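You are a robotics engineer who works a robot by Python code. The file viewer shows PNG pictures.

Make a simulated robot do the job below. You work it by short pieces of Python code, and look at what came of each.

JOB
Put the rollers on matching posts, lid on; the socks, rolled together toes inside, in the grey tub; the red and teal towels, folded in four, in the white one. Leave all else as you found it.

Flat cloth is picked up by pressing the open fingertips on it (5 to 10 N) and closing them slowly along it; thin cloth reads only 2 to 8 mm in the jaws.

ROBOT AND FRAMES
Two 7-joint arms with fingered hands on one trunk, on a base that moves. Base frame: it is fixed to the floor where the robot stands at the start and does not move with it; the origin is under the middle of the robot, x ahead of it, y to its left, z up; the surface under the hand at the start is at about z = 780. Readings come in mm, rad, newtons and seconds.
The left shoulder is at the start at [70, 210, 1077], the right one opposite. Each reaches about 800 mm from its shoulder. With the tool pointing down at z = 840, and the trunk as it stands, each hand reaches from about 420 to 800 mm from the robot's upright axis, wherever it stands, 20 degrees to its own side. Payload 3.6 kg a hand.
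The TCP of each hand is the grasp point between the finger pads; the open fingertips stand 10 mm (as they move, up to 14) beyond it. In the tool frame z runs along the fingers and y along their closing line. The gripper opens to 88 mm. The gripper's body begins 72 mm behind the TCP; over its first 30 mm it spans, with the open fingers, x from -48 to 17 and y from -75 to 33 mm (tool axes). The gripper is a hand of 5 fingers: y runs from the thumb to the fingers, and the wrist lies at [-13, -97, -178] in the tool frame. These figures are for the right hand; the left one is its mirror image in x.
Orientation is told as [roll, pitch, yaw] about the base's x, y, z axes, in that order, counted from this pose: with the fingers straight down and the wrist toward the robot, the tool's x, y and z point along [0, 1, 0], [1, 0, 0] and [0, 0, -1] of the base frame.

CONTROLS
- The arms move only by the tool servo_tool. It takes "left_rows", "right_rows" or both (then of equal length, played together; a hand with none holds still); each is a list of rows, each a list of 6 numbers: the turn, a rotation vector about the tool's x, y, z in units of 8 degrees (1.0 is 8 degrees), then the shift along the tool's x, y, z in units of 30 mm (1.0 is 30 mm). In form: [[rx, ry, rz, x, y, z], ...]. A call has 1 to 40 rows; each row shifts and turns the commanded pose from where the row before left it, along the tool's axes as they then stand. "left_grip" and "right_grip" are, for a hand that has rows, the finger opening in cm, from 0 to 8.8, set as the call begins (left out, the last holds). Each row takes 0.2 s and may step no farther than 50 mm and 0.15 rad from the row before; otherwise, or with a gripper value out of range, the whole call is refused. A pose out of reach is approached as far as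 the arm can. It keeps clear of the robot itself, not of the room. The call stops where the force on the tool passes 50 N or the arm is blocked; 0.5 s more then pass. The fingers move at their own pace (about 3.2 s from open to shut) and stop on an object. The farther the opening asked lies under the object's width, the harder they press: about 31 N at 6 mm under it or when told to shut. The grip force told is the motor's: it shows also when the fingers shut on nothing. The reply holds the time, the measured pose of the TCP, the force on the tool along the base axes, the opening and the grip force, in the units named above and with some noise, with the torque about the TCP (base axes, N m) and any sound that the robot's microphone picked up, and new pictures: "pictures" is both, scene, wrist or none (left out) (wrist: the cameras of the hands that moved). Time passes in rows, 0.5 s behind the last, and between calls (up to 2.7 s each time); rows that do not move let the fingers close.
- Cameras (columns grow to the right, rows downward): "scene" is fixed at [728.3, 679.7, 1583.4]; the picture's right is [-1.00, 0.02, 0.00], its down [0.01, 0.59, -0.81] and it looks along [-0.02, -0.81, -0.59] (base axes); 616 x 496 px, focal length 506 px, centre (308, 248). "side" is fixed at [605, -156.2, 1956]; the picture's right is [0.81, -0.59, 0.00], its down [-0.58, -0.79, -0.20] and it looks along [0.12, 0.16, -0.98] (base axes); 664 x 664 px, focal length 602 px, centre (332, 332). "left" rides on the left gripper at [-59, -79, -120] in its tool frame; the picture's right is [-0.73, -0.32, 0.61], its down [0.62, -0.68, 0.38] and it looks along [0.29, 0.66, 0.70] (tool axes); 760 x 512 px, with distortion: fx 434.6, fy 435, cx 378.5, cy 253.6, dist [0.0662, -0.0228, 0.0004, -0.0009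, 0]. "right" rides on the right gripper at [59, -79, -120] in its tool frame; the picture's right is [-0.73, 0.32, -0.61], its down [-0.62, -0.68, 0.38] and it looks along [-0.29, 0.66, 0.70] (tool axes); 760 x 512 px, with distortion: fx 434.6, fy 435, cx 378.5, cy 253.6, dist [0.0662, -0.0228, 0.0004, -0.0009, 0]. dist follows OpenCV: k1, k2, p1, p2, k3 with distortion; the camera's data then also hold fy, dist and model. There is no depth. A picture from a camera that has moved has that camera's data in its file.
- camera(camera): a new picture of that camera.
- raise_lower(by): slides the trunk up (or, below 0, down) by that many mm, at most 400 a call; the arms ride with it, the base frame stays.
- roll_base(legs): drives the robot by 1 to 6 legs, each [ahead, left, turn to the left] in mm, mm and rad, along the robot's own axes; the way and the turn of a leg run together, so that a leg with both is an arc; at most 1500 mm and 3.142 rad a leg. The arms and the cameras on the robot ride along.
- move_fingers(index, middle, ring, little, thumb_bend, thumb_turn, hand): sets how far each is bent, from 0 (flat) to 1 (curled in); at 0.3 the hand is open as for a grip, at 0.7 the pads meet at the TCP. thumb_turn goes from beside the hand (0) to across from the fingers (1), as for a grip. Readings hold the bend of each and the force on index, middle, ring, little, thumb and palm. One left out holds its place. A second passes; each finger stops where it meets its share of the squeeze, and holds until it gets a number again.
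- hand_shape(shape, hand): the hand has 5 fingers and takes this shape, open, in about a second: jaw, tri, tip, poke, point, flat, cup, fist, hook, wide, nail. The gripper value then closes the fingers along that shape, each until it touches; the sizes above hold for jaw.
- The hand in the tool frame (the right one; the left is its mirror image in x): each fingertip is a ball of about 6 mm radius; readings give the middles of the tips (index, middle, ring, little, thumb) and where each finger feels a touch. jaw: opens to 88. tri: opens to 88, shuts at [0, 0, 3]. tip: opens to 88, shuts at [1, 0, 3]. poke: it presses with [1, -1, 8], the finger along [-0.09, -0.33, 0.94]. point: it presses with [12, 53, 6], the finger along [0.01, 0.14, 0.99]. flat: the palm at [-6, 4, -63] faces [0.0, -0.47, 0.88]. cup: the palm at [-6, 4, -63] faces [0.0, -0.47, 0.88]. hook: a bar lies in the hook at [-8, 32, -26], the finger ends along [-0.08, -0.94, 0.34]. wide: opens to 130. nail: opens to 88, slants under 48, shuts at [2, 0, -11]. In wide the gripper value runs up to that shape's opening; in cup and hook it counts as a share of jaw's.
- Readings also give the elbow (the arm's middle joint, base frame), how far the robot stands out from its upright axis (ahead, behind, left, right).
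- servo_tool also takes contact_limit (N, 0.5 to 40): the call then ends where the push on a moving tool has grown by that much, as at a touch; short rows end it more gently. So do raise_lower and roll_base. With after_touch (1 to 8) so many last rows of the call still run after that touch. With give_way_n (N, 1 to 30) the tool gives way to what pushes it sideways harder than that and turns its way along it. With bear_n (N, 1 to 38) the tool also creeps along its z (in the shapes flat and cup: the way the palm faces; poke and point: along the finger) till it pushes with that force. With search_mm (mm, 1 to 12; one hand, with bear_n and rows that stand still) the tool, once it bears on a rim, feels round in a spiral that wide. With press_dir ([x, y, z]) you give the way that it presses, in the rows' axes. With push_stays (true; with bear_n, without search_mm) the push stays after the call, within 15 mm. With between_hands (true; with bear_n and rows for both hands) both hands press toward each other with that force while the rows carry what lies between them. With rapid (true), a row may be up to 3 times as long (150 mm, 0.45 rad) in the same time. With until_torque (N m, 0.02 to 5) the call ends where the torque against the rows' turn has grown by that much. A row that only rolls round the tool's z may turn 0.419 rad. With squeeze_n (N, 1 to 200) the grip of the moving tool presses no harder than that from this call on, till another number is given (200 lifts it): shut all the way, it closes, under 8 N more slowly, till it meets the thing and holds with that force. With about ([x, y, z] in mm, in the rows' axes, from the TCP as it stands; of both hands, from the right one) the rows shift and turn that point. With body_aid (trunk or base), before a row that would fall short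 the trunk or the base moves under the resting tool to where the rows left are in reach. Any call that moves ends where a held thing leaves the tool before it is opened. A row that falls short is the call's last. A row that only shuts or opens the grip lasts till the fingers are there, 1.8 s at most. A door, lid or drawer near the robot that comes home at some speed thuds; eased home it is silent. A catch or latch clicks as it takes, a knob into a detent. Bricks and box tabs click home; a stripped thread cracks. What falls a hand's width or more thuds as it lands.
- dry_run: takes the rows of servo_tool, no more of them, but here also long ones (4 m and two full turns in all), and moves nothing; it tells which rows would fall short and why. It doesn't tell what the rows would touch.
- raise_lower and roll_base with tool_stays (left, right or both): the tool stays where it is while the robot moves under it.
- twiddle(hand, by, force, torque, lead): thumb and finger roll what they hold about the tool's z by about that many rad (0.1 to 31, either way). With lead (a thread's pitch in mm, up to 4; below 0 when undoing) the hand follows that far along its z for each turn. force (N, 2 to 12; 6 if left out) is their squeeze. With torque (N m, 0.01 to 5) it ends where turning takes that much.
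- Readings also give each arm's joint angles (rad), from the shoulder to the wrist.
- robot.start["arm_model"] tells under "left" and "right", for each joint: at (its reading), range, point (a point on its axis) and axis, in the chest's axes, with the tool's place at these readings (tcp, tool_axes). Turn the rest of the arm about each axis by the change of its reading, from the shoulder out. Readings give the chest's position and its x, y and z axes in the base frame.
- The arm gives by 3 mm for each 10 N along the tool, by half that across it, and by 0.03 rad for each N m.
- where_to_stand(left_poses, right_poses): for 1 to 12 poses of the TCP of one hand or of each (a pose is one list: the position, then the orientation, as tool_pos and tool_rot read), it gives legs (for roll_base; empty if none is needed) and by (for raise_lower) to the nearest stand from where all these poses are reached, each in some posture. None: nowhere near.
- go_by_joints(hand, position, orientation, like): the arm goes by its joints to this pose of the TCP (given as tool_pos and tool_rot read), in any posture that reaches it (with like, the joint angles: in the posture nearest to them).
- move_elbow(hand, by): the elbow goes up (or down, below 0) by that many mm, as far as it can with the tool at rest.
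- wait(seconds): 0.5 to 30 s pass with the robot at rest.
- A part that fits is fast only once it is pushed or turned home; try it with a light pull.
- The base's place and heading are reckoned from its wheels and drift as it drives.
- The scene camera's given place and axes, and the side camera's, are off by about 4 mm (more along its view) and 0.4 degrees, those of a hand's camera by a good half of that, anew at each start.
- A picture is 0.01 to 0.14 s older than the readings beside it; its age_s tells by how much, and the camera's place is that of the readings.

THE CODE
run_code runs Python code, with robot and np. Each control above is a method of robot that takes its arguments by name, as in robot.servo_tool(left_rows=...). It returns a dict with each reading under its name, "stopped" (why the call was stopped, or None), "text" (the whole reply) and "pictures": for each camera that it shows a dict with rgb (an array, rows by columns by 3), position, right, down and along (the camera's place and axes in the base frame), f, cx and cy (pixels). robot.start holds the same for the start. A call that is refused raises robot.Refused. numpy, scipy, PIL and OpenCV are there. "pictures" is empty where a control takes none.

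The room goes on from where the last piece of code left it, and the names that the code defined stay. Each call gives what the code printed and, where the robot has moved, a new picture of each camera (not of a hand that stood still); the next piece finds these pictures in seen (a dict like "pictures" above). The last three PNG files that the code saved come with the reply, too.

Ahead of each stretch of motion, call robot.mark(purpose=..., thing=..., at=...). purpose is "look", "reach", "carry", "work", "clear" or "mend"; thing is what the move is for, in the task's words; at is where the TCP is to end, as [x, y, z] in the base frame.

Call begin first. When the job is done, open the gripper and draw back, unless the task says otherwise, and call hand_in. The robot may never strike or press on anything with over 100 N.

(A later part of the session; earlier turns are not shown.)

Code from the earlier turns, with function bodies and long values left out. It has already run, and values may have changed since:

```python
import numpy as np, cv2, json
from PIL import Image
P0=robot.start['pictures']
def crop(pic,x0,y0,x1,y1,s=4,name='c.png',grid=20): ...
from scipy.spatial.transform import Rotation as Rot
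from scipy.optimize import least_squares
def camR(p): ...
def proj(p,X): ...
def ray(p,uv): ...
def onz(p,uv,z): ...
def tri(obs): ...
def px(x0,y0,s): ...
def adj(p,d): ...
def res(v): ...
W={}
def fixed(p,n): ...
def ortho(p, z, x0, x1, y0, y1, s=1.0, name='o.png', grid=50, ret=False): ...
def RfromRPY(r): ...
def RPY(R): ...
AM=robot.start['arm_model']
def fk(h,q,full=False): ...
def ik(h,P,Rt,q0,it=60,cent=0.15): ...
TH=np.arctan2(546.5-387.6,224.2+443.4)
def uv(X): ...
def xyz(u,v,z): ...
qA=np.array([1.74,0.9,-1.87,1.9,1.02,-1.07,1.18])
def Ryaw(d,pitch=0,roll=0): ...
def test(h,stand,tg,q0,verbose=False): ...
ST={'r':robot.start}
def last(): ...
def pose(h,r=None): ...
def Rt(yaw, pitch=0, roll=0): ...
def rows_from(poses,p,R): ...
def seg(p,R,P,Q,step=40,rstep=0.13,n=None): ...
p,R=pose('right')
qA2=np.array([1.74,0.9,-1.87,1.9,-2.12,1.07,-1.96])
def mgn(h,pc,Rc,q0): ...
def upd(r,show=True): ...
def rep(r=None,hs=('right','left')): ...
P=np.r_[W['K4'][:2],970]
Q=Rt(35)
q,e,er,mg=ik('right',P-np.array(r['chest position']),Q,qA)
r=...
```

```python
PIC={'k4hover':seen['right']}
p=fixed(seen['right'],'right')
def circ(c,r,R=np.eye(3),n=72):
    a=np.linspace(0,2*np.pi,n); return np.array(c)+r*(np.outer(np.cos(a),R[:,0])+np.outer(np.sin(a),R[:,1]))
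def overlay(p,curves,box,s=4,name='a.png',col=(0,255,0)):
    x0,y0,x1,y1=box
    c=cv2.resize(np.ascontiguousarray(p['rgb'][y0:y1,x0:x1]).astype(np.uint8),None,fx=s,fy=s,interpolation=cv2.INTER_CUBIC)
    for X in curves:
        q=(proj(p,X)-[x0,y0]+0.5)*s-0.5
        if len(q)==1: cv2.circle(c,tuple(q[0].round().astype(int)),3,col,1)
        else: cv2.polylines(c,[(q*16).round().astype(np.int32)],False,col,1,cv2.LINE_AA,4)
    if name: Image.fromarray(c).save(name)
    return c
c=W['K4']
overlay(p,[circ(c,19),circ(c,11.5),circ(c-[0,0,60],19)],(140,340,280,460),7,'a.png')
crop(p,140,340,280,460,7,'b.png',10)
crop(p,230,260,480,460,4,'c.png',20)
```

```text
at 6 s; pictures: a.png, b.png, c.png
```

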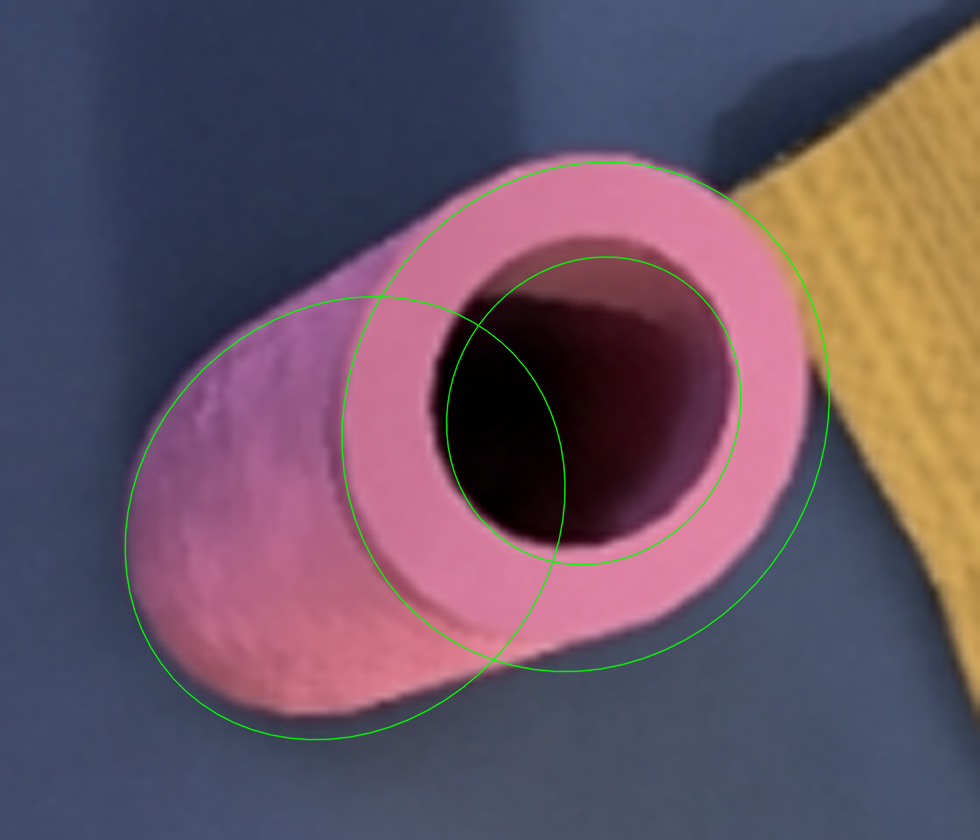

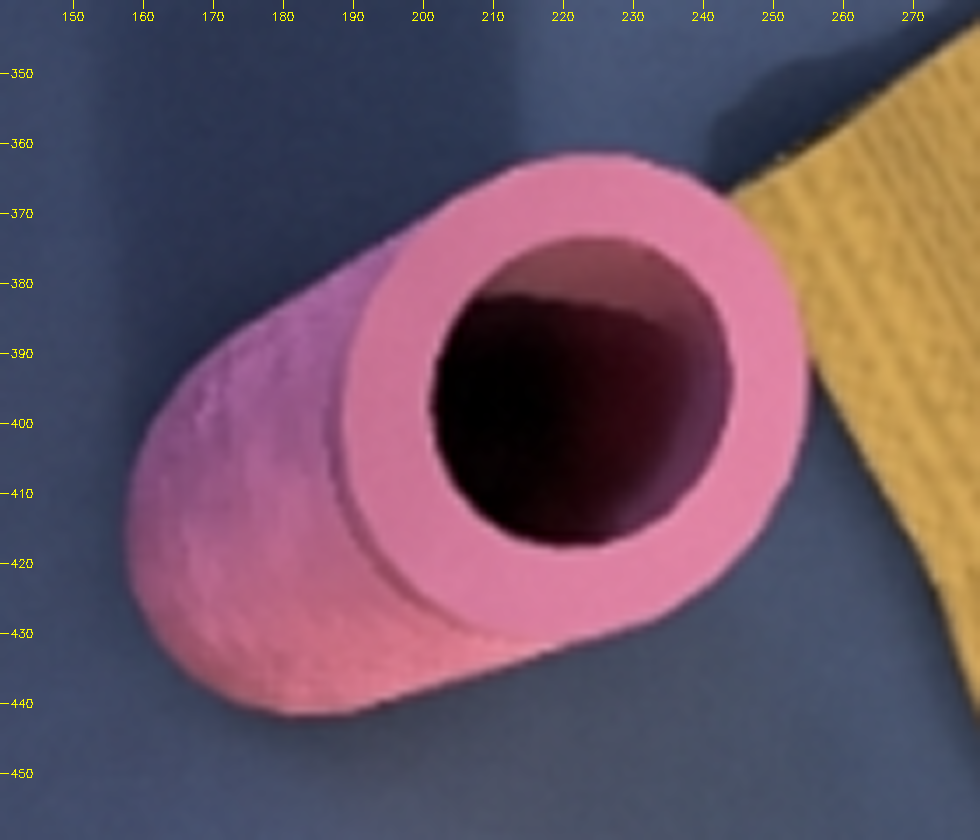

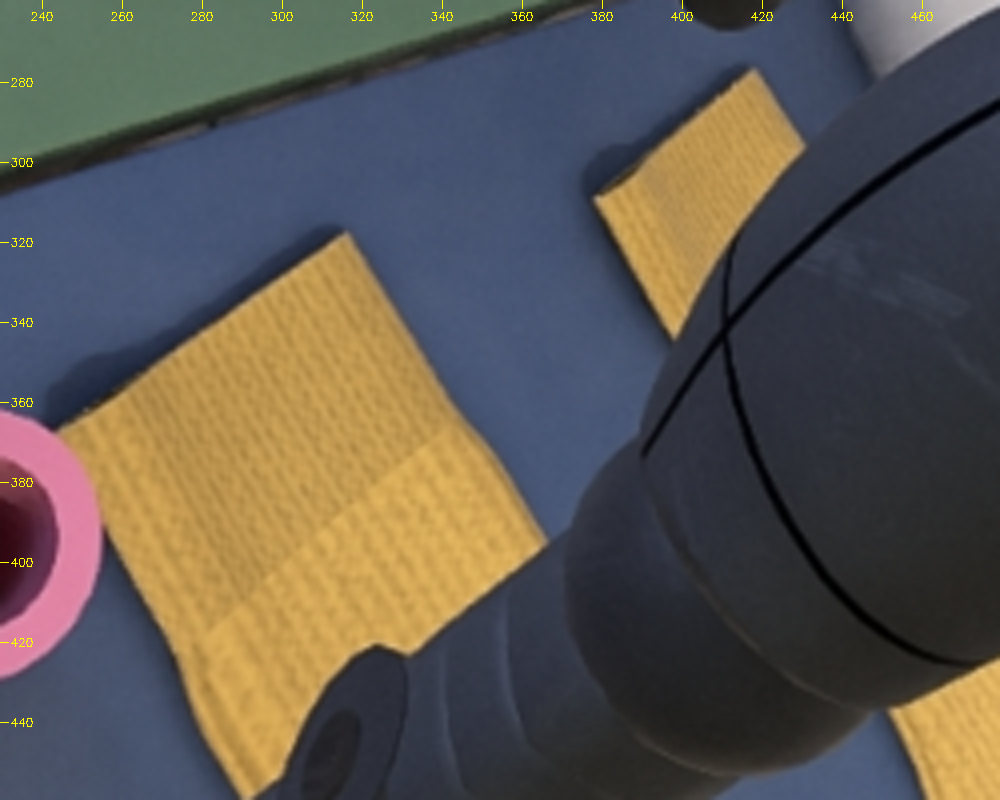

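```python
from scipy.ndimage import map_coordinates, gaussian_filter
def edgepts(p,X,win=5,sig=0.8,mask=None):
    im=gaussian_filter(p['rgb'].astype(float),(sig,sig,0))
    q=proj(p,X); t=np.gradient(q,axis=0); t/=np.linalg.norm(t,axis=1)[:,None]; n=np.c_[t[:,1],-t[:,0]]
    s=np.arange(-win,win+.01,0.25); out=[]; g=[]
    for a,b in zip(q,n):
        pts=a+np.outer(s,b)
        if pts.min()<1 or pts[:,0].max()>im.shape[1]-2 or pts[:,1].max()>im.shape[0]-2: out.append(a); g.append(0); continue
        v=np.stack([map_coordinates(im[...,c],[pts[:,1],pts[:,0]],order=1) for c in range(3)],1)
        d=np.linalg.norm(v[4:]-v[:-4],axis=1); k=np.argmax(d)
        w=np.clip(d-0.7*d[k],0,None)*(np.abs(np.arange(len(d))-k)<6)
        out.append(a+b*(w@s[2:-2])/max(w.sum(),1e-9)); g.append(d[k] if 0<k<len(d)-1 else 0)
    return np.array(out),np.array(g)
def fitcirc(p,c,r,win=5,gmin=8,fixr=False,arc=None,n=72):
    c=np.array(c,float)
    for it in range(3):
        X=circ(c,r,n=n); e,g=edgepts(p,X,win if it==0 else 2.5); ok=g>gmin
        if arc is not None: ok&=arc(X-c)
        Pn=np.array([onz(p,x,c[2])[:2] for x in e[ok]])
        f=(lambda v:np.linalg.norm(Pn-v[:2],axis=1)-(r if fixr else v[2]))
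        s=least_squares(f,np.r_[c[:2],r],loss='cauchy',f_scale=0.25); c[:2]=s.x[:2]
        if not fixr: r=s.x[2]
    return c,r,int((np.abs(s.fun)<0.4).sum())
c,r_,n=fitcirc(p,W['K4'],11.6); print(c,r_,n)
print(fitcirc(p,c,18.3))
CMD={}
def cmd(h): return CMD.get(h) or pose(h)
def smooth_path(pts,Rs,vmax=42,rmax=0.13,rad=25,ease=True,n=None):
    # polyline with rounded corners, eased timing; orientation slerped by waypoint
    pts=[np.array(x,float) for x in pts]; dense=[]
    def Rat(i,t): return Rot.from_rotvec(Rot.from_matrix(Rs[i+1]@Rs[i].T).as_rotvec()*t).as_matrix()@Rs[i]
    L=[np.linalg.norm(pts[i+1]-pts[i]) for i in range(len(pts)-1)]
    cut=[0]+[min(rad,L[i-1]*0.45,L[i]*0.45) for i in range(1,len(pts)-1)]+[0]
    for i in range(len(L)):
        a=cut[i]/max(L[i],1e-6); b=1-cut[i+1]/max(L[i],1e-6)
        for t in np.linspace(a,b,30): dense.append((pts[i]+(pts[i+1]-pts[i])*t,Rat(i,t)))
        if i<len(L)-1:
            a2=cut[i+1]/max(L[i+1],1e-6); A=pts[i]+(pts[i+1]-pts[i])*b; B=pts[i+1]; Cc=pts[i+1]+(pts[i+2]-pts[i+1])*a2
            for t in np.linspace(0,1,12)[1:-1]:
                dense.append(((1-t)**2*A+2*t*(1-t)*B+t*t*Cc, Rat(i,b+(1-b)*2*t) if t<.5 else Rat(i+1,a2*(2*t-1))))
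    Pd=np.array([d[0] for d in dense]); Rd=Rot.from_matrix(np.array([d[1] for d in dense]))
    cost=np.maximum(np.linalg.norm(np.diff(Pd,axis=0),axis=1)/vmax,(Rd[1:]*Rd[:-1].inv()).magnitude()/rmax)+1e-9
    S=np.r_[0,np.cumsum(cost)]
    N=n or max(1,int(np.ceil(S[-1]+(1.2 if ease and S[-1]>0.6 else 0))))
    w=np.ones(N)
    if ease and N>=3: w[0]=0.5; w[-1]=0.35
    sk=np.cumsum(w)/w.sum()*S[-1]
    from scipy.spatial.transform import Slerp
    sl=Slerp(S,Rd); sk=np.clip(sk,0,S[-1])
    return [(np.array([np.interp(x,S,Pd[:,j]) for j in range(3)]),sl(x).as_matrix()) for x in sk]
def plan(h,wps,**k):
    p,R=cmd(h); pts=[p]; Rs=[R]
    for w in wps:
        if isinstance(w,tuple): pts.append(w[0]); Rs.append(w[1])
        else: pts.append(w); Rs.append(Rs[-1])
    return smooth_path(pts,Rs,**k)
def run(paths,grip=None,hold=0,show=True,dry=False,**kw):
    n=max(len(v) for v in paths.values())+hold; args={}
    for h,ps in paths.items():
        ps=list(ps) or [cmd(h)]; ps=ps+[ps[-1]]*(n-len(ps)); paths[h]=ps
        args[h+'_rows']=rows_from(ps,*cmd(h))
        if grip is not None and not dry:
            g=grip.get(h) if isinstance(grip,dict) else grip
            if g is not None: args[h+'_grip']=float(g)/10
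    if dry: return robot.dry_run(**args)['text']
    r=robot.servo_tool(**args,**kw); ST['r']=r
    for h,ps in paths.items():
        pm,Rm=pose(h)
        if r['stopped'] or 'bear_n' in kw or np.linalg.norm(pm-ps[-1][0])>4: CMD[h]=None
        else: CMD[h]=ps[-1]
        if show: print('  err',h,(pm-ps[-1][0]).round(1),np.degrees(Rot.from_matrix(Rm@ps[-1][1].T).as_rotvec()).round(1),'rows',n)
    if show:
        rep(r,list(paths))
        ex=[l for l in r['text'].split('\n') if not l.startswith(('left_','right_','clock','trunk travel','robot x','stands out','chest '))]
        if ex: print('  >>',ex)
    return r
def go(h,wps,grip=None,hold=0,pk=None,**kw): return run({h:plan(h,wps,**(pk or {}))},grip,hold,**kw)
def still(h,n,grip=None,**kw): return run({h:[cmd(h)]*n},grip,**kw)
def mark(pu,th,at): robot.mark(purpose=pu,thing=th,at=[round(float(x),1) for x in at])
W['K4']=c
G=np.r_[c[:2],829]
go('right',[(G,Rt(35))],grip=54,pk=dict(vmax=28))
r=still('right',1,grip=0,squeeze_n=9,pictures='wrist'); print(r['right_fingertips'])
```

```text
[462.39 185.3  837.51] 11.682341652403409 72
(array([462.37, 185.28, 837.51]), np.float64(18.12008054031353), 65)
  err right [-0.3  0.1  0.1] [ 0.3 -0.  -0.3] rows 7
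t 8.2 stopped None
  right uv [492.5  73.4 829.1] rpyT [ 0.2 -0.2 34.7] F [-0.3, 0.2, 0.3] open 55.4 gf 0.1 ff [0.0, 0.1, 0.0, 0.1, 0.0, 0.1]
  >> ["right joints allow a turn about the tool's z of: [1.047, -1.571]"]
  err right [-0.4  0.1  0.1] [ 0.3 -0.  -0.3] rows 1
t 10.3 stopped None
  right uv [492.4  73.4 829.1] rpyT [ 0.2 -0.2 34.7] F [-0.2, 0.4, 0.5] open 28.1 gf 7.3 ff [3.1, 3.2, 0.0, 0.0, 6.0, 0.1]
  >> ["right joints allow a turn about the tool's z of: [1.047, -1.571]"]
[[7.1, 18.7, 3.0], [-7.9, 17.8, 2.8], [-20.6, -6.8, -50.9], [-30.4, -7.1, -55.3], [0.0, -23.5, 1.8]]
at 10 s; pictures: scene, right, side
```

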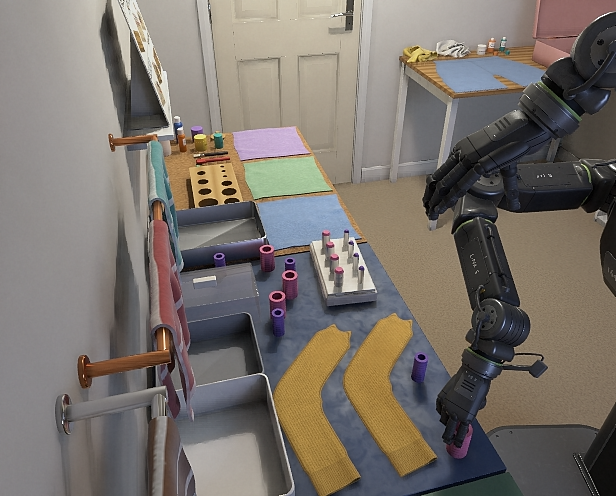

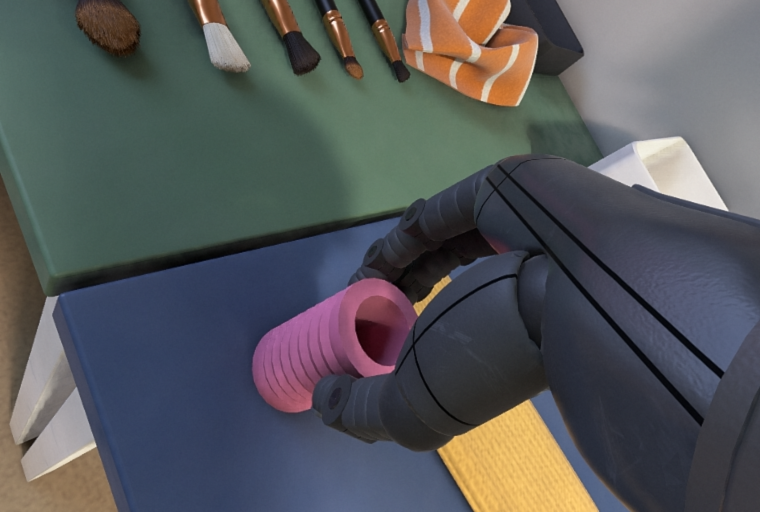

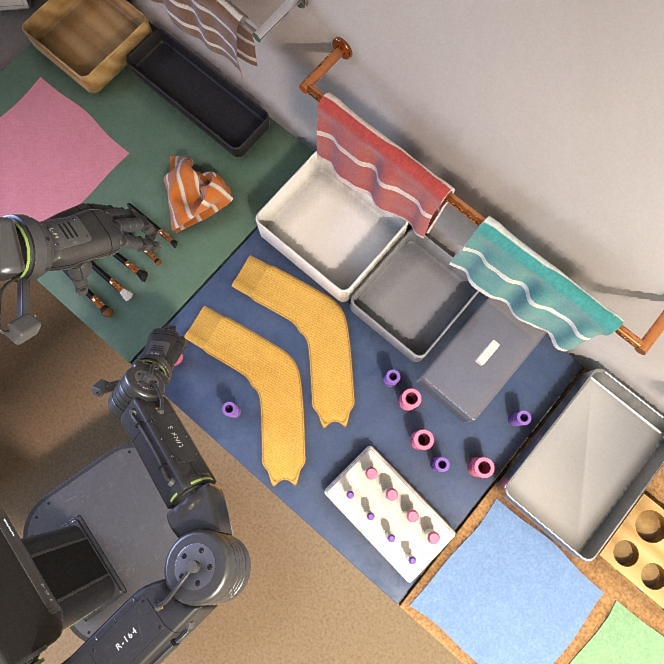

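```python
PIC['k4grip']=seen['right']; RD={'k4grip':last()}
mark('carry','pink roller',np.r_[W['PK1'][:2],856])
a=cmd('right')[0]
r=go('right',[(a+[0,0,70],Rt(33)),(np.r_[W['PK1'][:2],990],Rt(10))],pk=dict(rad=45),pictures='wrist')
PIC['k4post']=r['pictures']['right']; RD['k4post']=r; print(r['right_fingertips'])
```

```text
err right [-1.  -1.  -1.9] [ 0.2  0.2 -0.1] rows 14
t 14.5 stopped None
  right uv [ 571.1 -363.4  988.1] rpyT [0.3 0.1 9.9] F [-0.1, 0.2, -0.5] open 27.7 gf 9.0 ff [4.5, 4.4, 0.0, 0.1, 8.4, 0.0]
  >> ["right joints allow a turn about the tool's z of: [1.571, -0.873]"]
[[7.1, 18.7, 3.0], [-6.8, 18.5, 3.4], [-21.1, -4.5, -55.0], [-31.0, -4.6, -58.9], [0.0, -23.5, 1.8]]
at 15 s; pictures: scene, right, side
```

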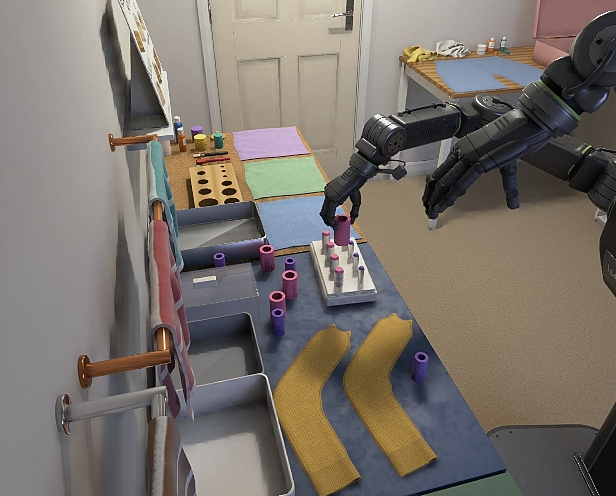

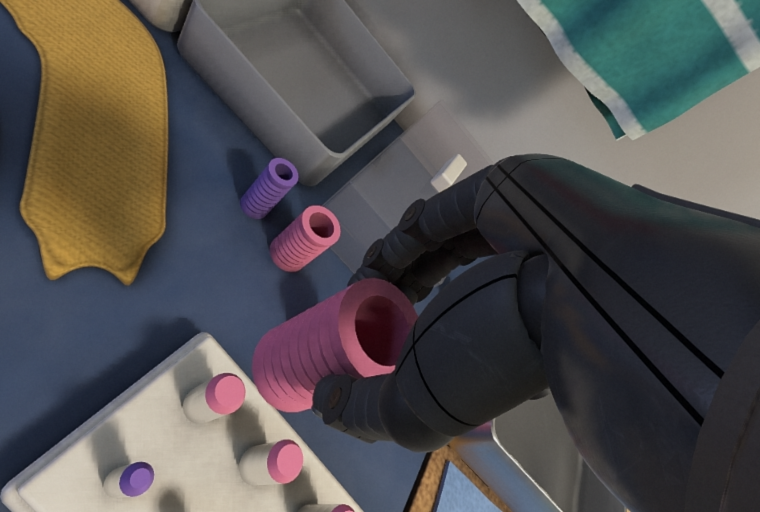

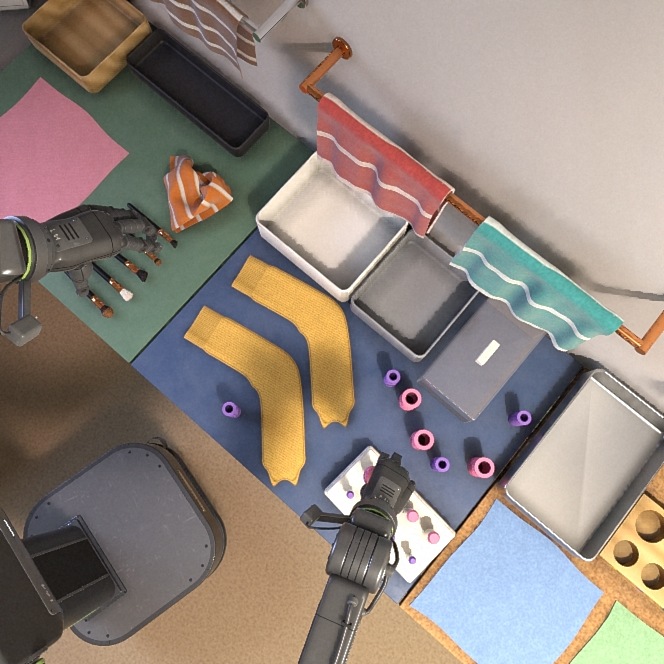

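```python
r=robot.camera(camera='right'); print(r['text']); PIC['k4post']=r['pictures']['right']
p=fixed(PIC['k4post'],'right')
crop(p,90,260,430,512,3,'a.png',20)
crop(p,170,355,260,435,10,'b.png',10)
overlay(p,[circ(W[k],rr) for k,rr in (('PK1',9),('PK2',9),('PV1',5),('K1',11.7),('V1',7.5))],(90,140,430,512),3,'c.png');
```

```text
taken
at 15 s; pictures: a.png, b.png, c.png
```

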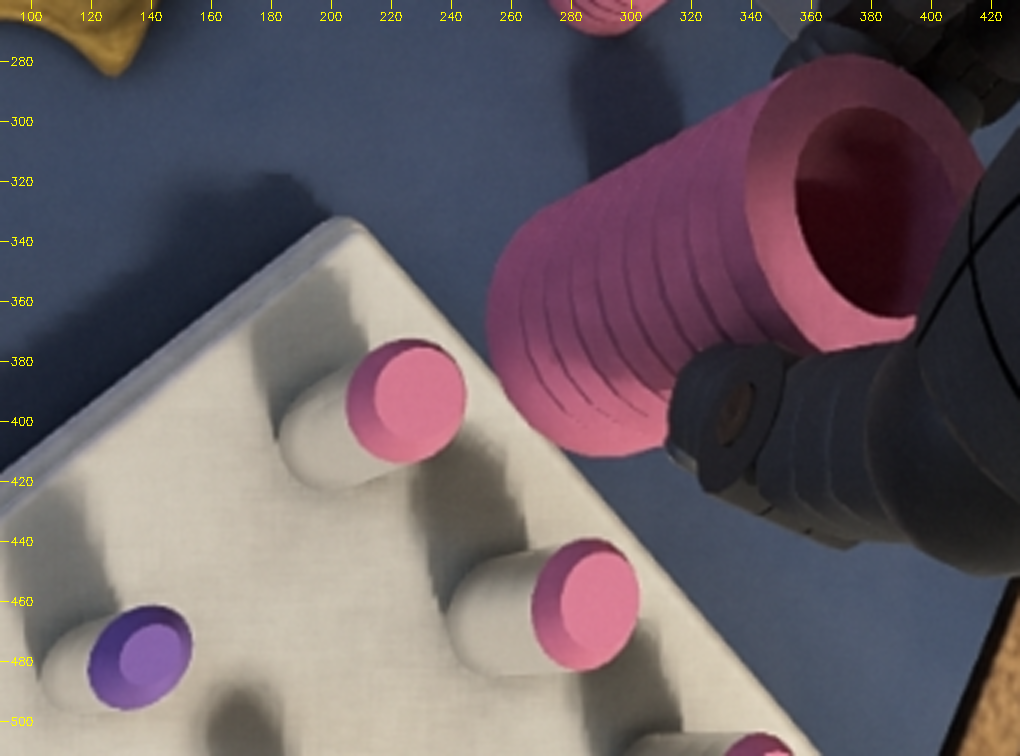

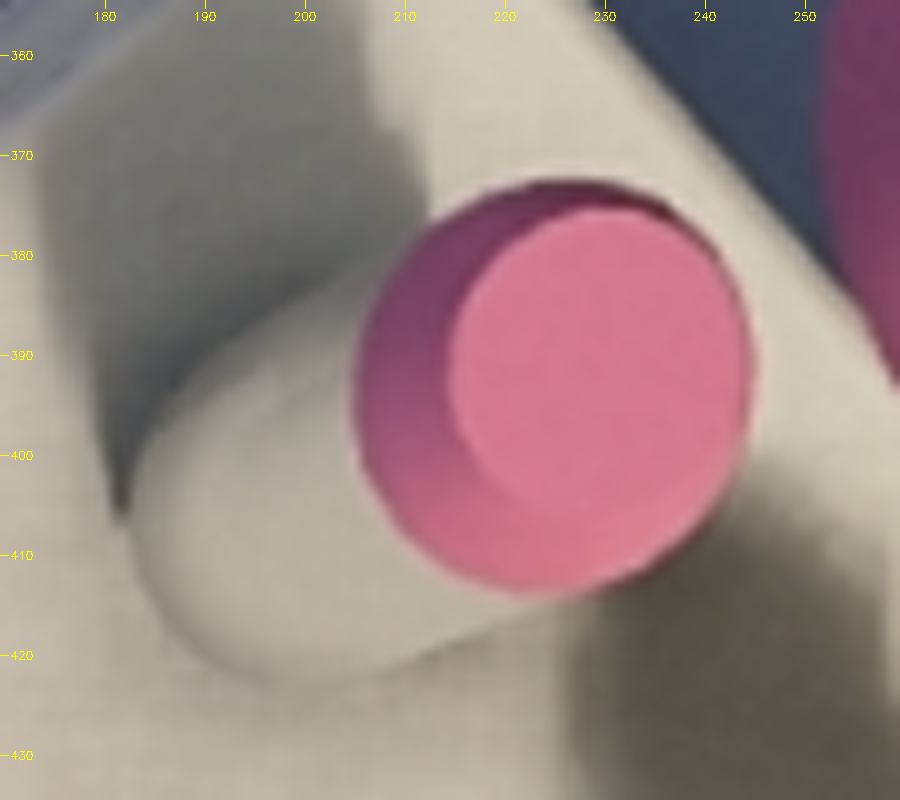

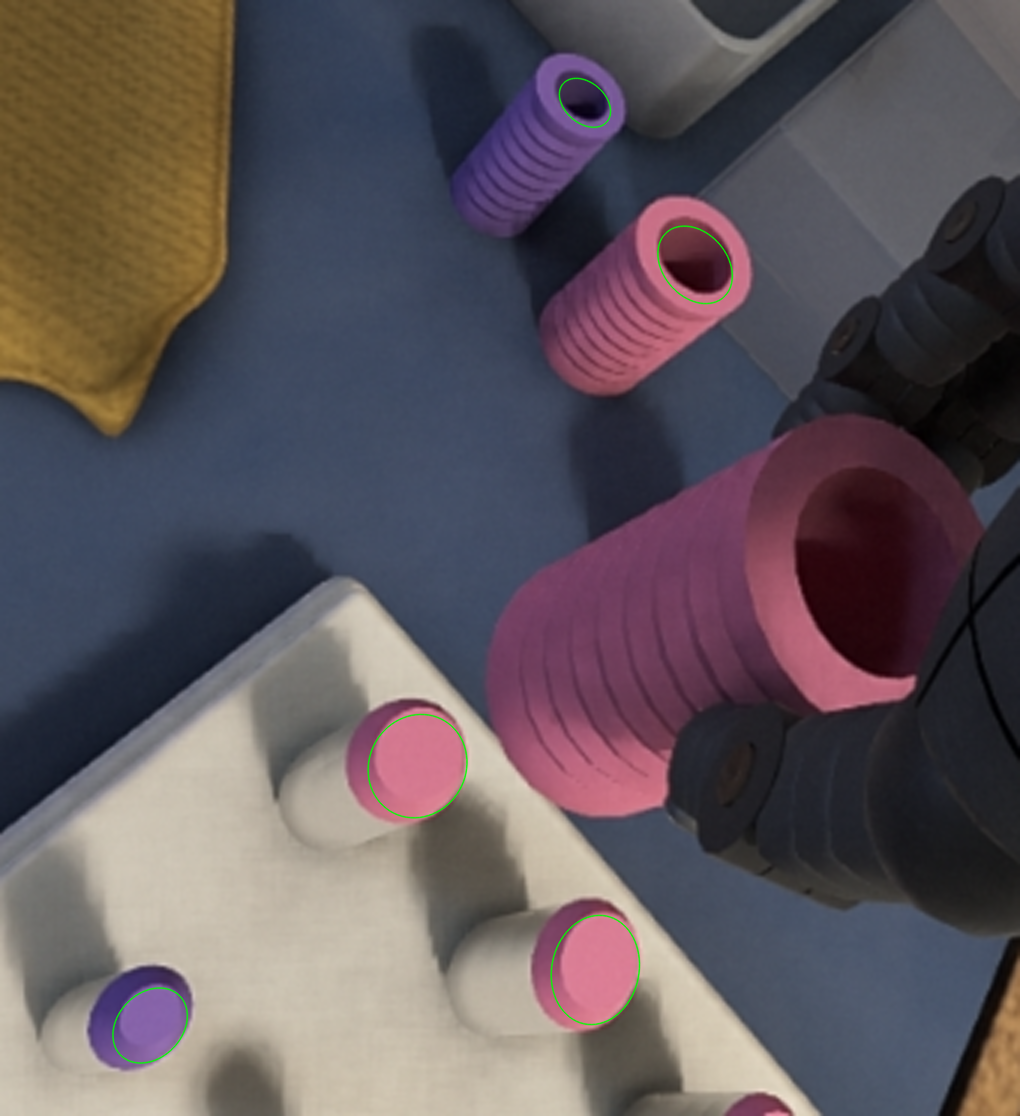

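```python
def camtool(pic,h='right'):
    # tool pose implied by the told camera pose
    sg=1 if h=='right' else -1
    return HE[h](pic)
r=RD['k4grip']; pg=PIC['k4grip']; tp,tR=pose('right',r)
# nominal hand-eye from the start readings
HEs={}
for h in ('right','left'):
    tp0,tR0=pose(h,robot.start); HEs[h]=(tR0.T@(P0[h]['position']-tp0),camR(P0[h])@tR0); print(h,HEs[h][0],HEs[h][1].round(4).tolist())
tp,tR=pose('right',RD['k4post']); pp=PIC['k4post']; print(tR.T@(pp['position']-tp),(camR(pp)@tR).round(4).tolist())
def toolof(pic,h='right'):
    o,M=HEs[h]; R=camR(pic).T@M; return np.array(pic['position'])-R@o,R
print(toolof(pp)[0],tp)
for k,rr in (('PK1',8),('PK2',8),('PV1',4.2),('K1',11.7),('V1',7.5)):
    print(k,W[k],fitcirc(p,W[k],rr,win=3,gmin=6))
def intool(pic,h='right'):
    q=fixed(pic,h); t,R=toolof(pic,h); q2=dict(q); q2['position']=R.T@(q['position']-t); M=camR(q)@R; q2['right'],q2['down'],q2['along']=M; return q2
def fitroller(pic,ro,ri,top0=-9,L=60,name='a.png',h='right'):
    q=intool(pic,h); v=np.array([0,-1.5,top0,0,-1.5],float)
    def curves(v):
        a=v[:3]; ax=np.r_[v[3:5]-v[:2],L]; ax/=np.linalg.norm(ax); b=a+ax*L
        e1=np.cross([0,1,0],ax); e1/=np.linalg.norm(e1); R=np.c_[e1,np.cross(ax,e1),ax]
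        cam=q['position']; w=(cam-b); w-=ax*(w@ax); a0=np.arctan2(w@R[:,1],w@R[:,0])
        def arc(c,r,a1,a2,n): t=np.radians(np.linspace(a1,a2,n))+a0; return c+r*(np.outer(np.cos(t),R[:,0])+np.outer(np.sin(t),R[:,1]))
        hh=np.degrees(np.arccos(ro/np.linalg.norm(w)))
        side=np.array([arc(a+ax*s,ro,hh,hh,1)[0] for s in np.linspace(3,L-3,20)])
        return [arc(a,ri,-30,160,30),arc(b,ro,-45,hh,30),side,arc(a,ro,hh,150,12)]
    for it in range(4):
        cs=curves(v); E=[edgepts(q,X,[9,5,3,2][it]) for X in cs]
        def f(v):
            out=[]
            for X,(e,g) in zip(curves(v),E):
                qq=proj(q,X); t=np.gradient(qq,axis=0); t/=np.linalg.norm(t,axis=1)[:,None]
                out+=list((((e-qq)*np.c_[t[:,1],-t[:,0]]).sum(1))[g>4])
            return np.r_[out,(v[2]-top0)/3]
        s=least_squares(f,v,loss='cauchy',f_scale=[3,1.5,.8,.6][it]); v=s.x
    if name: overlay(q,curves(v),(230,260,440,440),4,name)
    return v,round(float(np.median(np.abs(s.fun))),2),len(s.fun)
print(fitroller(PIC['k4post'],18.1,11.7))
print(fitroller(PIC['k4grip'],18.1,11.7,name='b.png'))
```

```text
right [  58.94  -79.92 -120.5 ] [[-0.7261, 0.3227, -0.6072], [-0.6232, -0.6818, 0.3829], [-0.2904, 0.6565, 0.6962]]
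left [ -58.96  -79.44 -120.06] [[-0.7268, -0.3229, 0.6063], [0.6236, -0.6803, 0.3852], [0.2881, 0.658, 0.6957]]
[  59.28  -80.03 -120.35] [[-0.7267, 0.3213, -0.6072], [-0.6225, -0.6818, 0.3842], [-0.2905, 0.6572, 0.6955]]
[ 639.57 -220.98  988.02] [ 639.7 -221.3  988.1]
PK1 [ 640.68 -220.27  858.98] (array([ 642.1 , -219.18,  858.98]), np.float64(8.55673024528811), 44)
PK2 [ 648.04 -270.69  858.73] (array([ 649.69, -270.24,  858.73]), np.float64(8.177862107303211), 51)
PV1 [ 588.32 -227.99  856.67] (array([ 588.71, -227.91,  856.67]), np.float64(5.145524501158694), 41)
K1 [ 781.91 -156.92  836.88] (array([ 783.74, -154.56,  836.88]), np.float64(11.613229755443491), 72)
V1 [ 779.25 -104.37  837.99] (array([ 779.62, -102.17,  837.99]), np.float64(7.576555997286013), 72)
(array([  0.23,  -0.57, -10.64,   1.73,  -1.23]), 0.13, 91)
(array([  0.17,  -0.42, -10.49,   1.54,  -1.15]), 0.12, 93)
at 15 s; pictures: a.png, b.png
```

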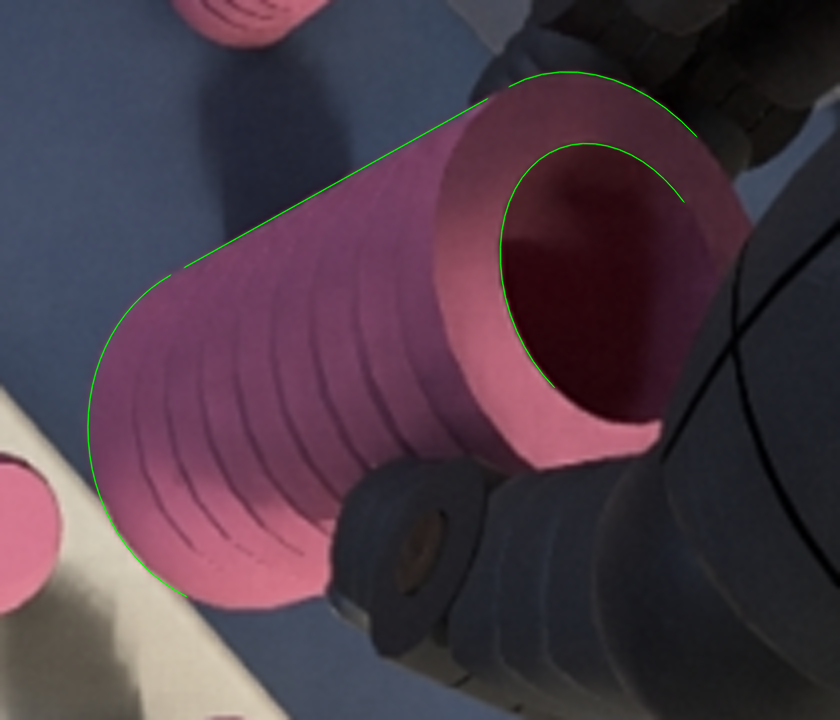

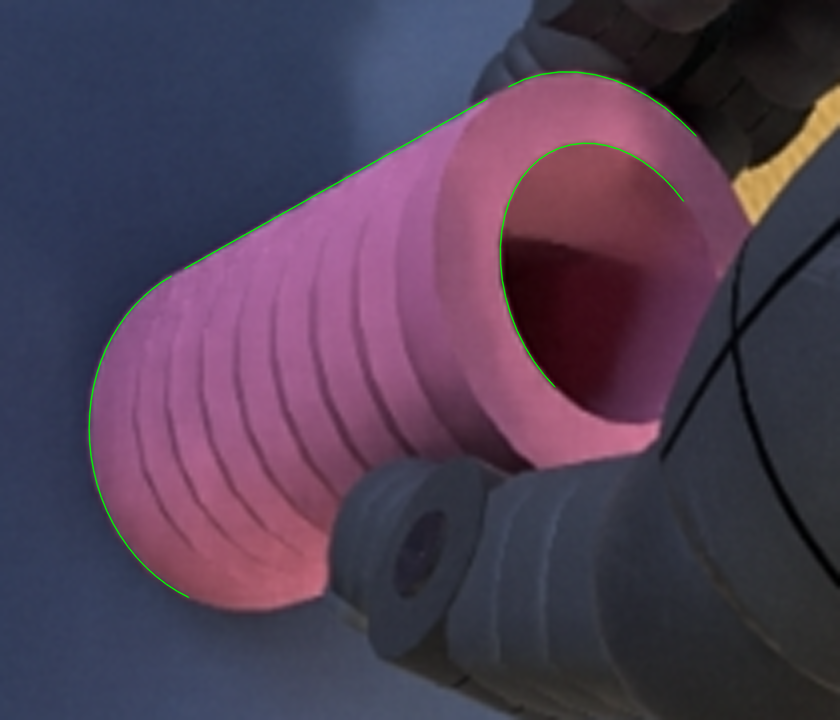

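```python
pk1=np.array([641.5,-219.1,860.5])
for z in (800,805,810,815): print(z,proj(p,np.r_[pk1[:2],z]))
Q=Rt(10); off=Q@np.array([0.4,-0.6,0]); CMD['right']=None
T=pk1[:2]-off[:2]
go('right',[(np.r_[T,919],Q)],pk=dict(vmax=25))
```

```text
800 [[194.86 407.7 ]]
805 [[197.4  406.53]]
810 [[199.99 405.33]]
815 [[202.65 404.11]]
  err right [-0.3 -0.2  0.6] [-0.2 -0.2 -0.1] rows 4
t 15.9 stopped None
  right uv [ 573.7 -362.1  919.6] rpyT [-0.3 -0.1  9.9] F [-0.1, -0.1, 0.1] open 27.7 gf 9.3 ff [4.6, 4.4, 0.0, 0.0, 8.3, 0.1]
  >> ["right joints allow a turn about the tool's z of: [1.745, -1.047]"]
at 16 s; pictures: scene, right, side
```

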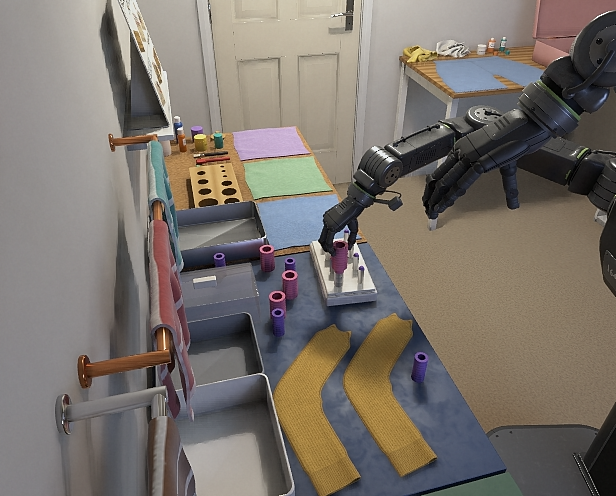

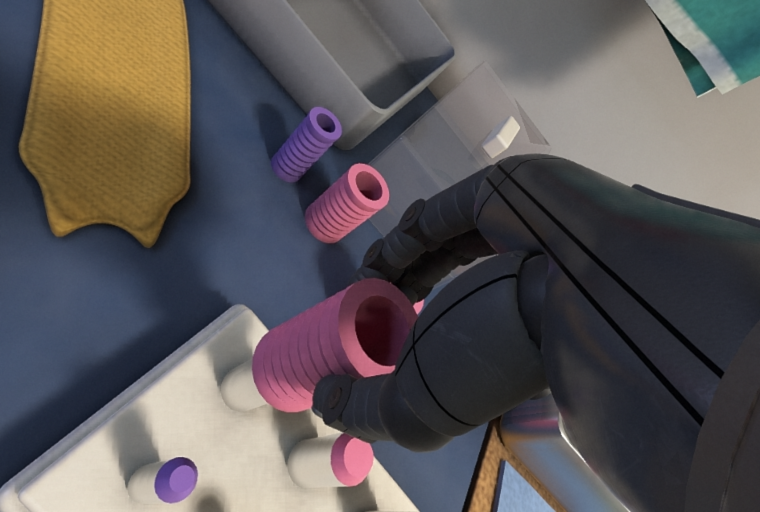

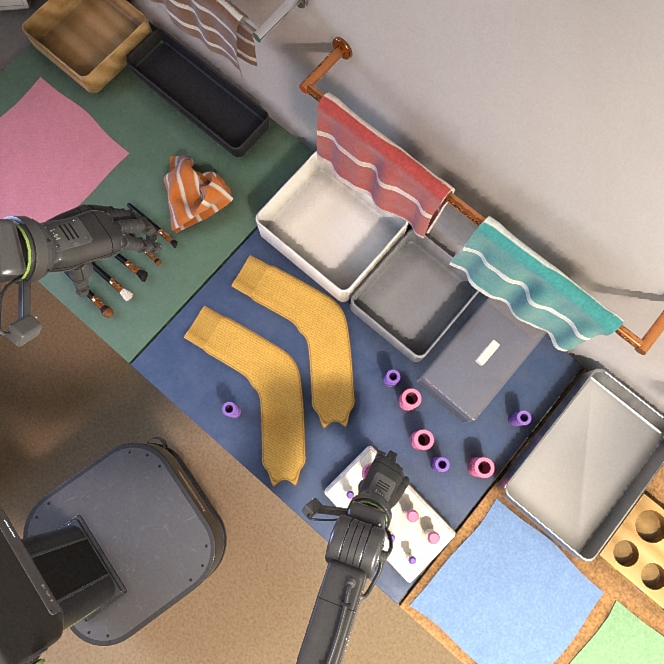

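```python
PIC['k4low']=seen['right']
r=go('right',[(np.r_[T,860],Q)],pk=dict(vmax=10,ease=False),contact_limit=4)
```

```text
err right [0.2 0.  6.3] [-0.2 -0.2 -0.1] rows 6
t 19.0 stopped stopped in row 6 (right hand): the force on the tool changed by as much as was asked; the commanded pose now lies on the row's line, as far along as the tool got
  right uv [ 574.2 -362.   866.3] rpyT [-0.3 -0.1  9.9] F [-0.3, -0.1, 0.9] open 27.4 gf 9.0 ff [4.0, 5.5, 0.0, 0.1, 8.7, 0.0]
  >> ["right joints allow a turn about the tool's z of: [1.745, -1.047]", "stopped in row 6 (right hand): the force on the tool changed by as much as was asked; the commanded pose now lies on the row's line, as far along as the tool got"]
at 19 s; pictures: scene, right, side
```

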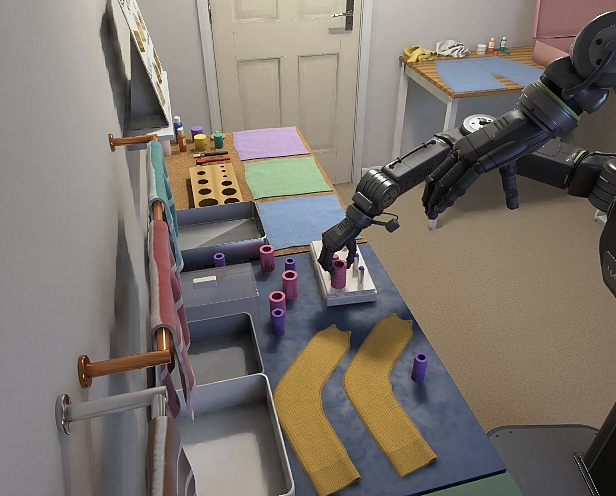

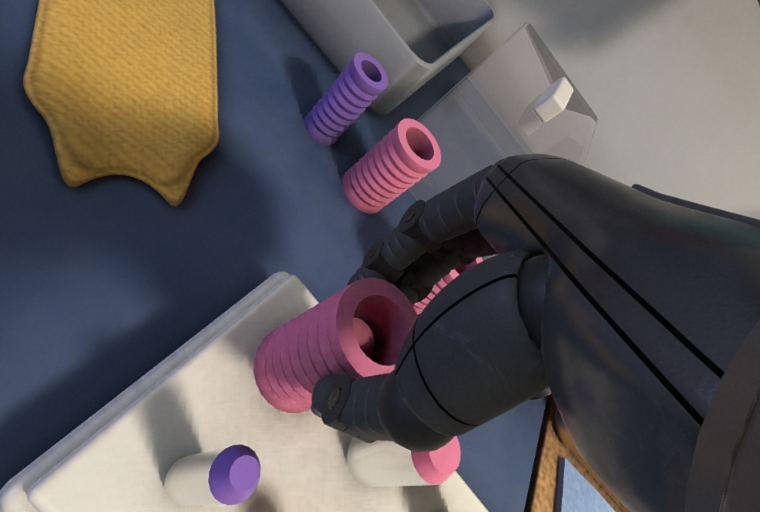

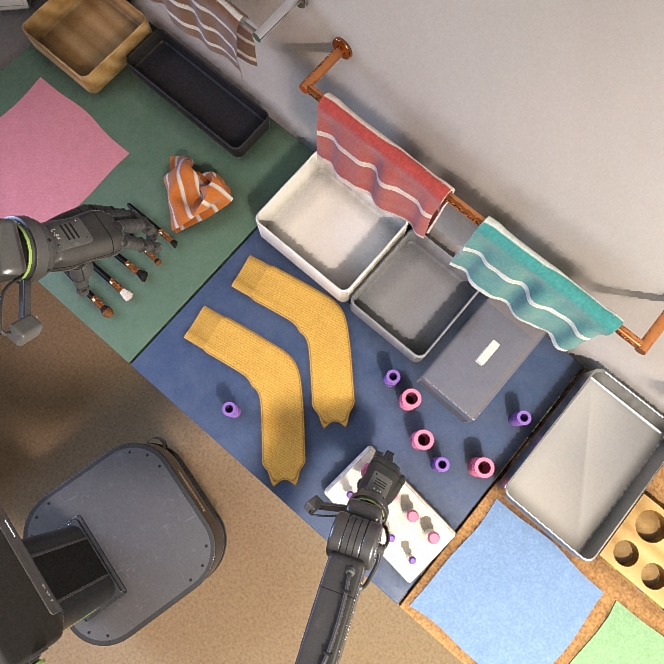

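```python
PIC['k4seat']=seen['right']
a=cmd('right')[0]
mark('clear','pink roller',a+[0,0,45])
still('right',1,grip=44,show=False)
G=np.array([497.5,27.6,829]); mark('reach','purple roller',G)
go('right',[(a+[0,0,50],Rt(10)),(G+[0,0,65],Rt(25)),(G,Rt(25))],pk=dict(rad=25,vmax=38))
r=still('right',1,grip=0,squeeze_n=9,pictures='wrist'); print(r['right_fingertips'])
PIC['v4grip']=r['pictures']['right']
```

```text
err right [-0.3  0.5  0.3] [-0.1  0.1 -0.1] rows 12
t 24.2 stopped None
  right uv [490.2 -87.8 829.3] rpyT [ 0.   0.1 24.9] F [0.0, 0.1, 0.5] open 43.9 gf 0.1 ff [0.1, 0.1, 0.0, 0.0, 0.0, 0.0]
  >> ["right joints allow a turn about the tool's z of: [1.92, -1.92]"]
  err right [-0.3  0.4  0.3] [-0.1  0.1 -0.1] rows 1
t 26.3 stopped None
  right uv [490.2 -87.9 829.3] rpyT [ 0.   0.1 24.9] F [-0.1, 0.0, 0.7] open 17.5 gf 6.7 ff [4.0, 1.7, 0.0, 0.1, 5.5, 0.0]
  >> ["right joints allow a turn about the tool's z of: [1.92, -1.92]"]
[[6.5, 12.6, 4.7], [-6.6, 14.5, 2.7], [-21.1, -6.8, -51.7], [-30.0, -6.3, -54.7], [0.0, -18.5, 2.0]]
at 26 s; pictures: scene, right, side
```

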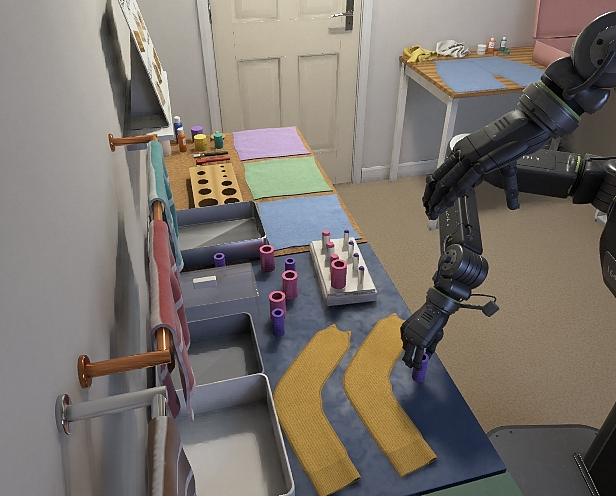

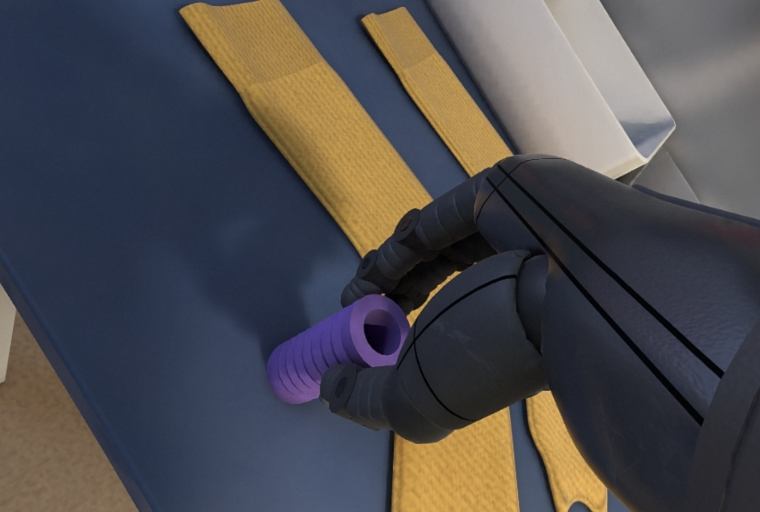

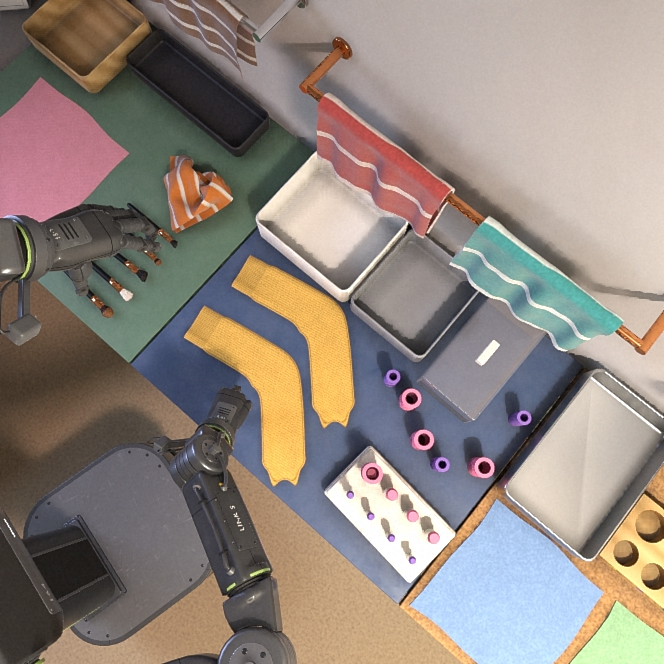

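```python
print(fitroller(PIC['k4grip'],18.1,11.7,L=62,name=None))
print(fitroller(PIC['v4grip'],12.6,7.5,top0=-10,L=62,name='a.png'))
for k in ('k4post','k4low','k4seat'):
    p=fixed(PIC[k],'right')
    for nm,rr,z in (('PV1',6.6,854.5),('PV1',3.9,860.5),('PK2',10.7,854.5),('V1',7.5,839.5),('K1',11.7,839.5)):
        c0=np.r_[W[nm][:2]+[0.7,1],z]
        try: print(k,nm,z,fitcirc(p,c0,rr,win=3,gmin=5))
        except Exception as ex: print(k,nm,'fail')
p=fixed(PIC['k4low'],'right')
overlay(p,[circ([589,-227,860.5],3.9),circ([589,-227,854.5],6.6),circ([589,-227,814],6.6)],(110,430,220,512),8,'b.png');
```

```text
(array([-0.19,  0.23, -9.66,  0.89,  0.05]), 0.11, 93)
(array([  0.94,  -1.91, -11.56,  -0.28,  -1.65]), 0.14, 90)
k4post PV1 854.5 (array([ 588.3 , -226.33,  854.5 ]), np.float64(7.0272974404826245), 72)
k4post PV1 860.5 (array([ 588.84, -227.14,  860.5 ]), np.float64(4.890711157252102), 44)
k4post PK2 854.5 (array([ 648.93, -269.78,  854.5 ]), np.float64(11.113716850283154), 72)
k4post V1 839.5 (array([ 778.31, -102.71,  839.5 ]), np.float64(7.5339785461148585), 72)
k4post K1 839.5 (array([ 781.43, -154.98,  839.5 ]), np.float64(11.500846520591752), 72)
k4low PV1 854.5 (array([ 588.26, -226.3 ,  854.5 ]), np.float64(7.071040686385459), 72)
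k4low PV1 860.5 (array([ 589.12, -226.51,  860.5 ]), np.float64(4.392024016198443), 39)
k4low PK2 854.5 (array([ 649.29, -269.97,  854.5 ]), np.float64(11.26290040600097), 47)
k4low V1 839.5 (array([ 777.79, -102.62,  839.5 ]), np.float64(7.523831585339102), 72)
k4low K1 839.5 (array([ 781.06, -154.84,  839.5 ]), np.float64(11.518961664161088), 72)
k4seat PV1 854.5 (array([ 588.6, -226.3,  854.5]), np.float64(7.139801143100628), 72)
k4seat PV1 860.5 (array([ 588.81, -226.43,  860.5 ]), np.float64(4.226810451015108), 59)
k4seat PK2 854.5 (array([ 649.93, -270.36,  854.5 ]), np.float64(11.172933557851744), 25)
k4seat V1 839.5 (array([ 777.77, -102.45,  839.5 ]), np.float64(7.569217259979246), 72)
k4seat K1 839.5 (array([ 781.14, -154.58,  839.5 ]), np.float64(11.542775444173373), 72)
at 26 s; pictures: a.png, b.png
```

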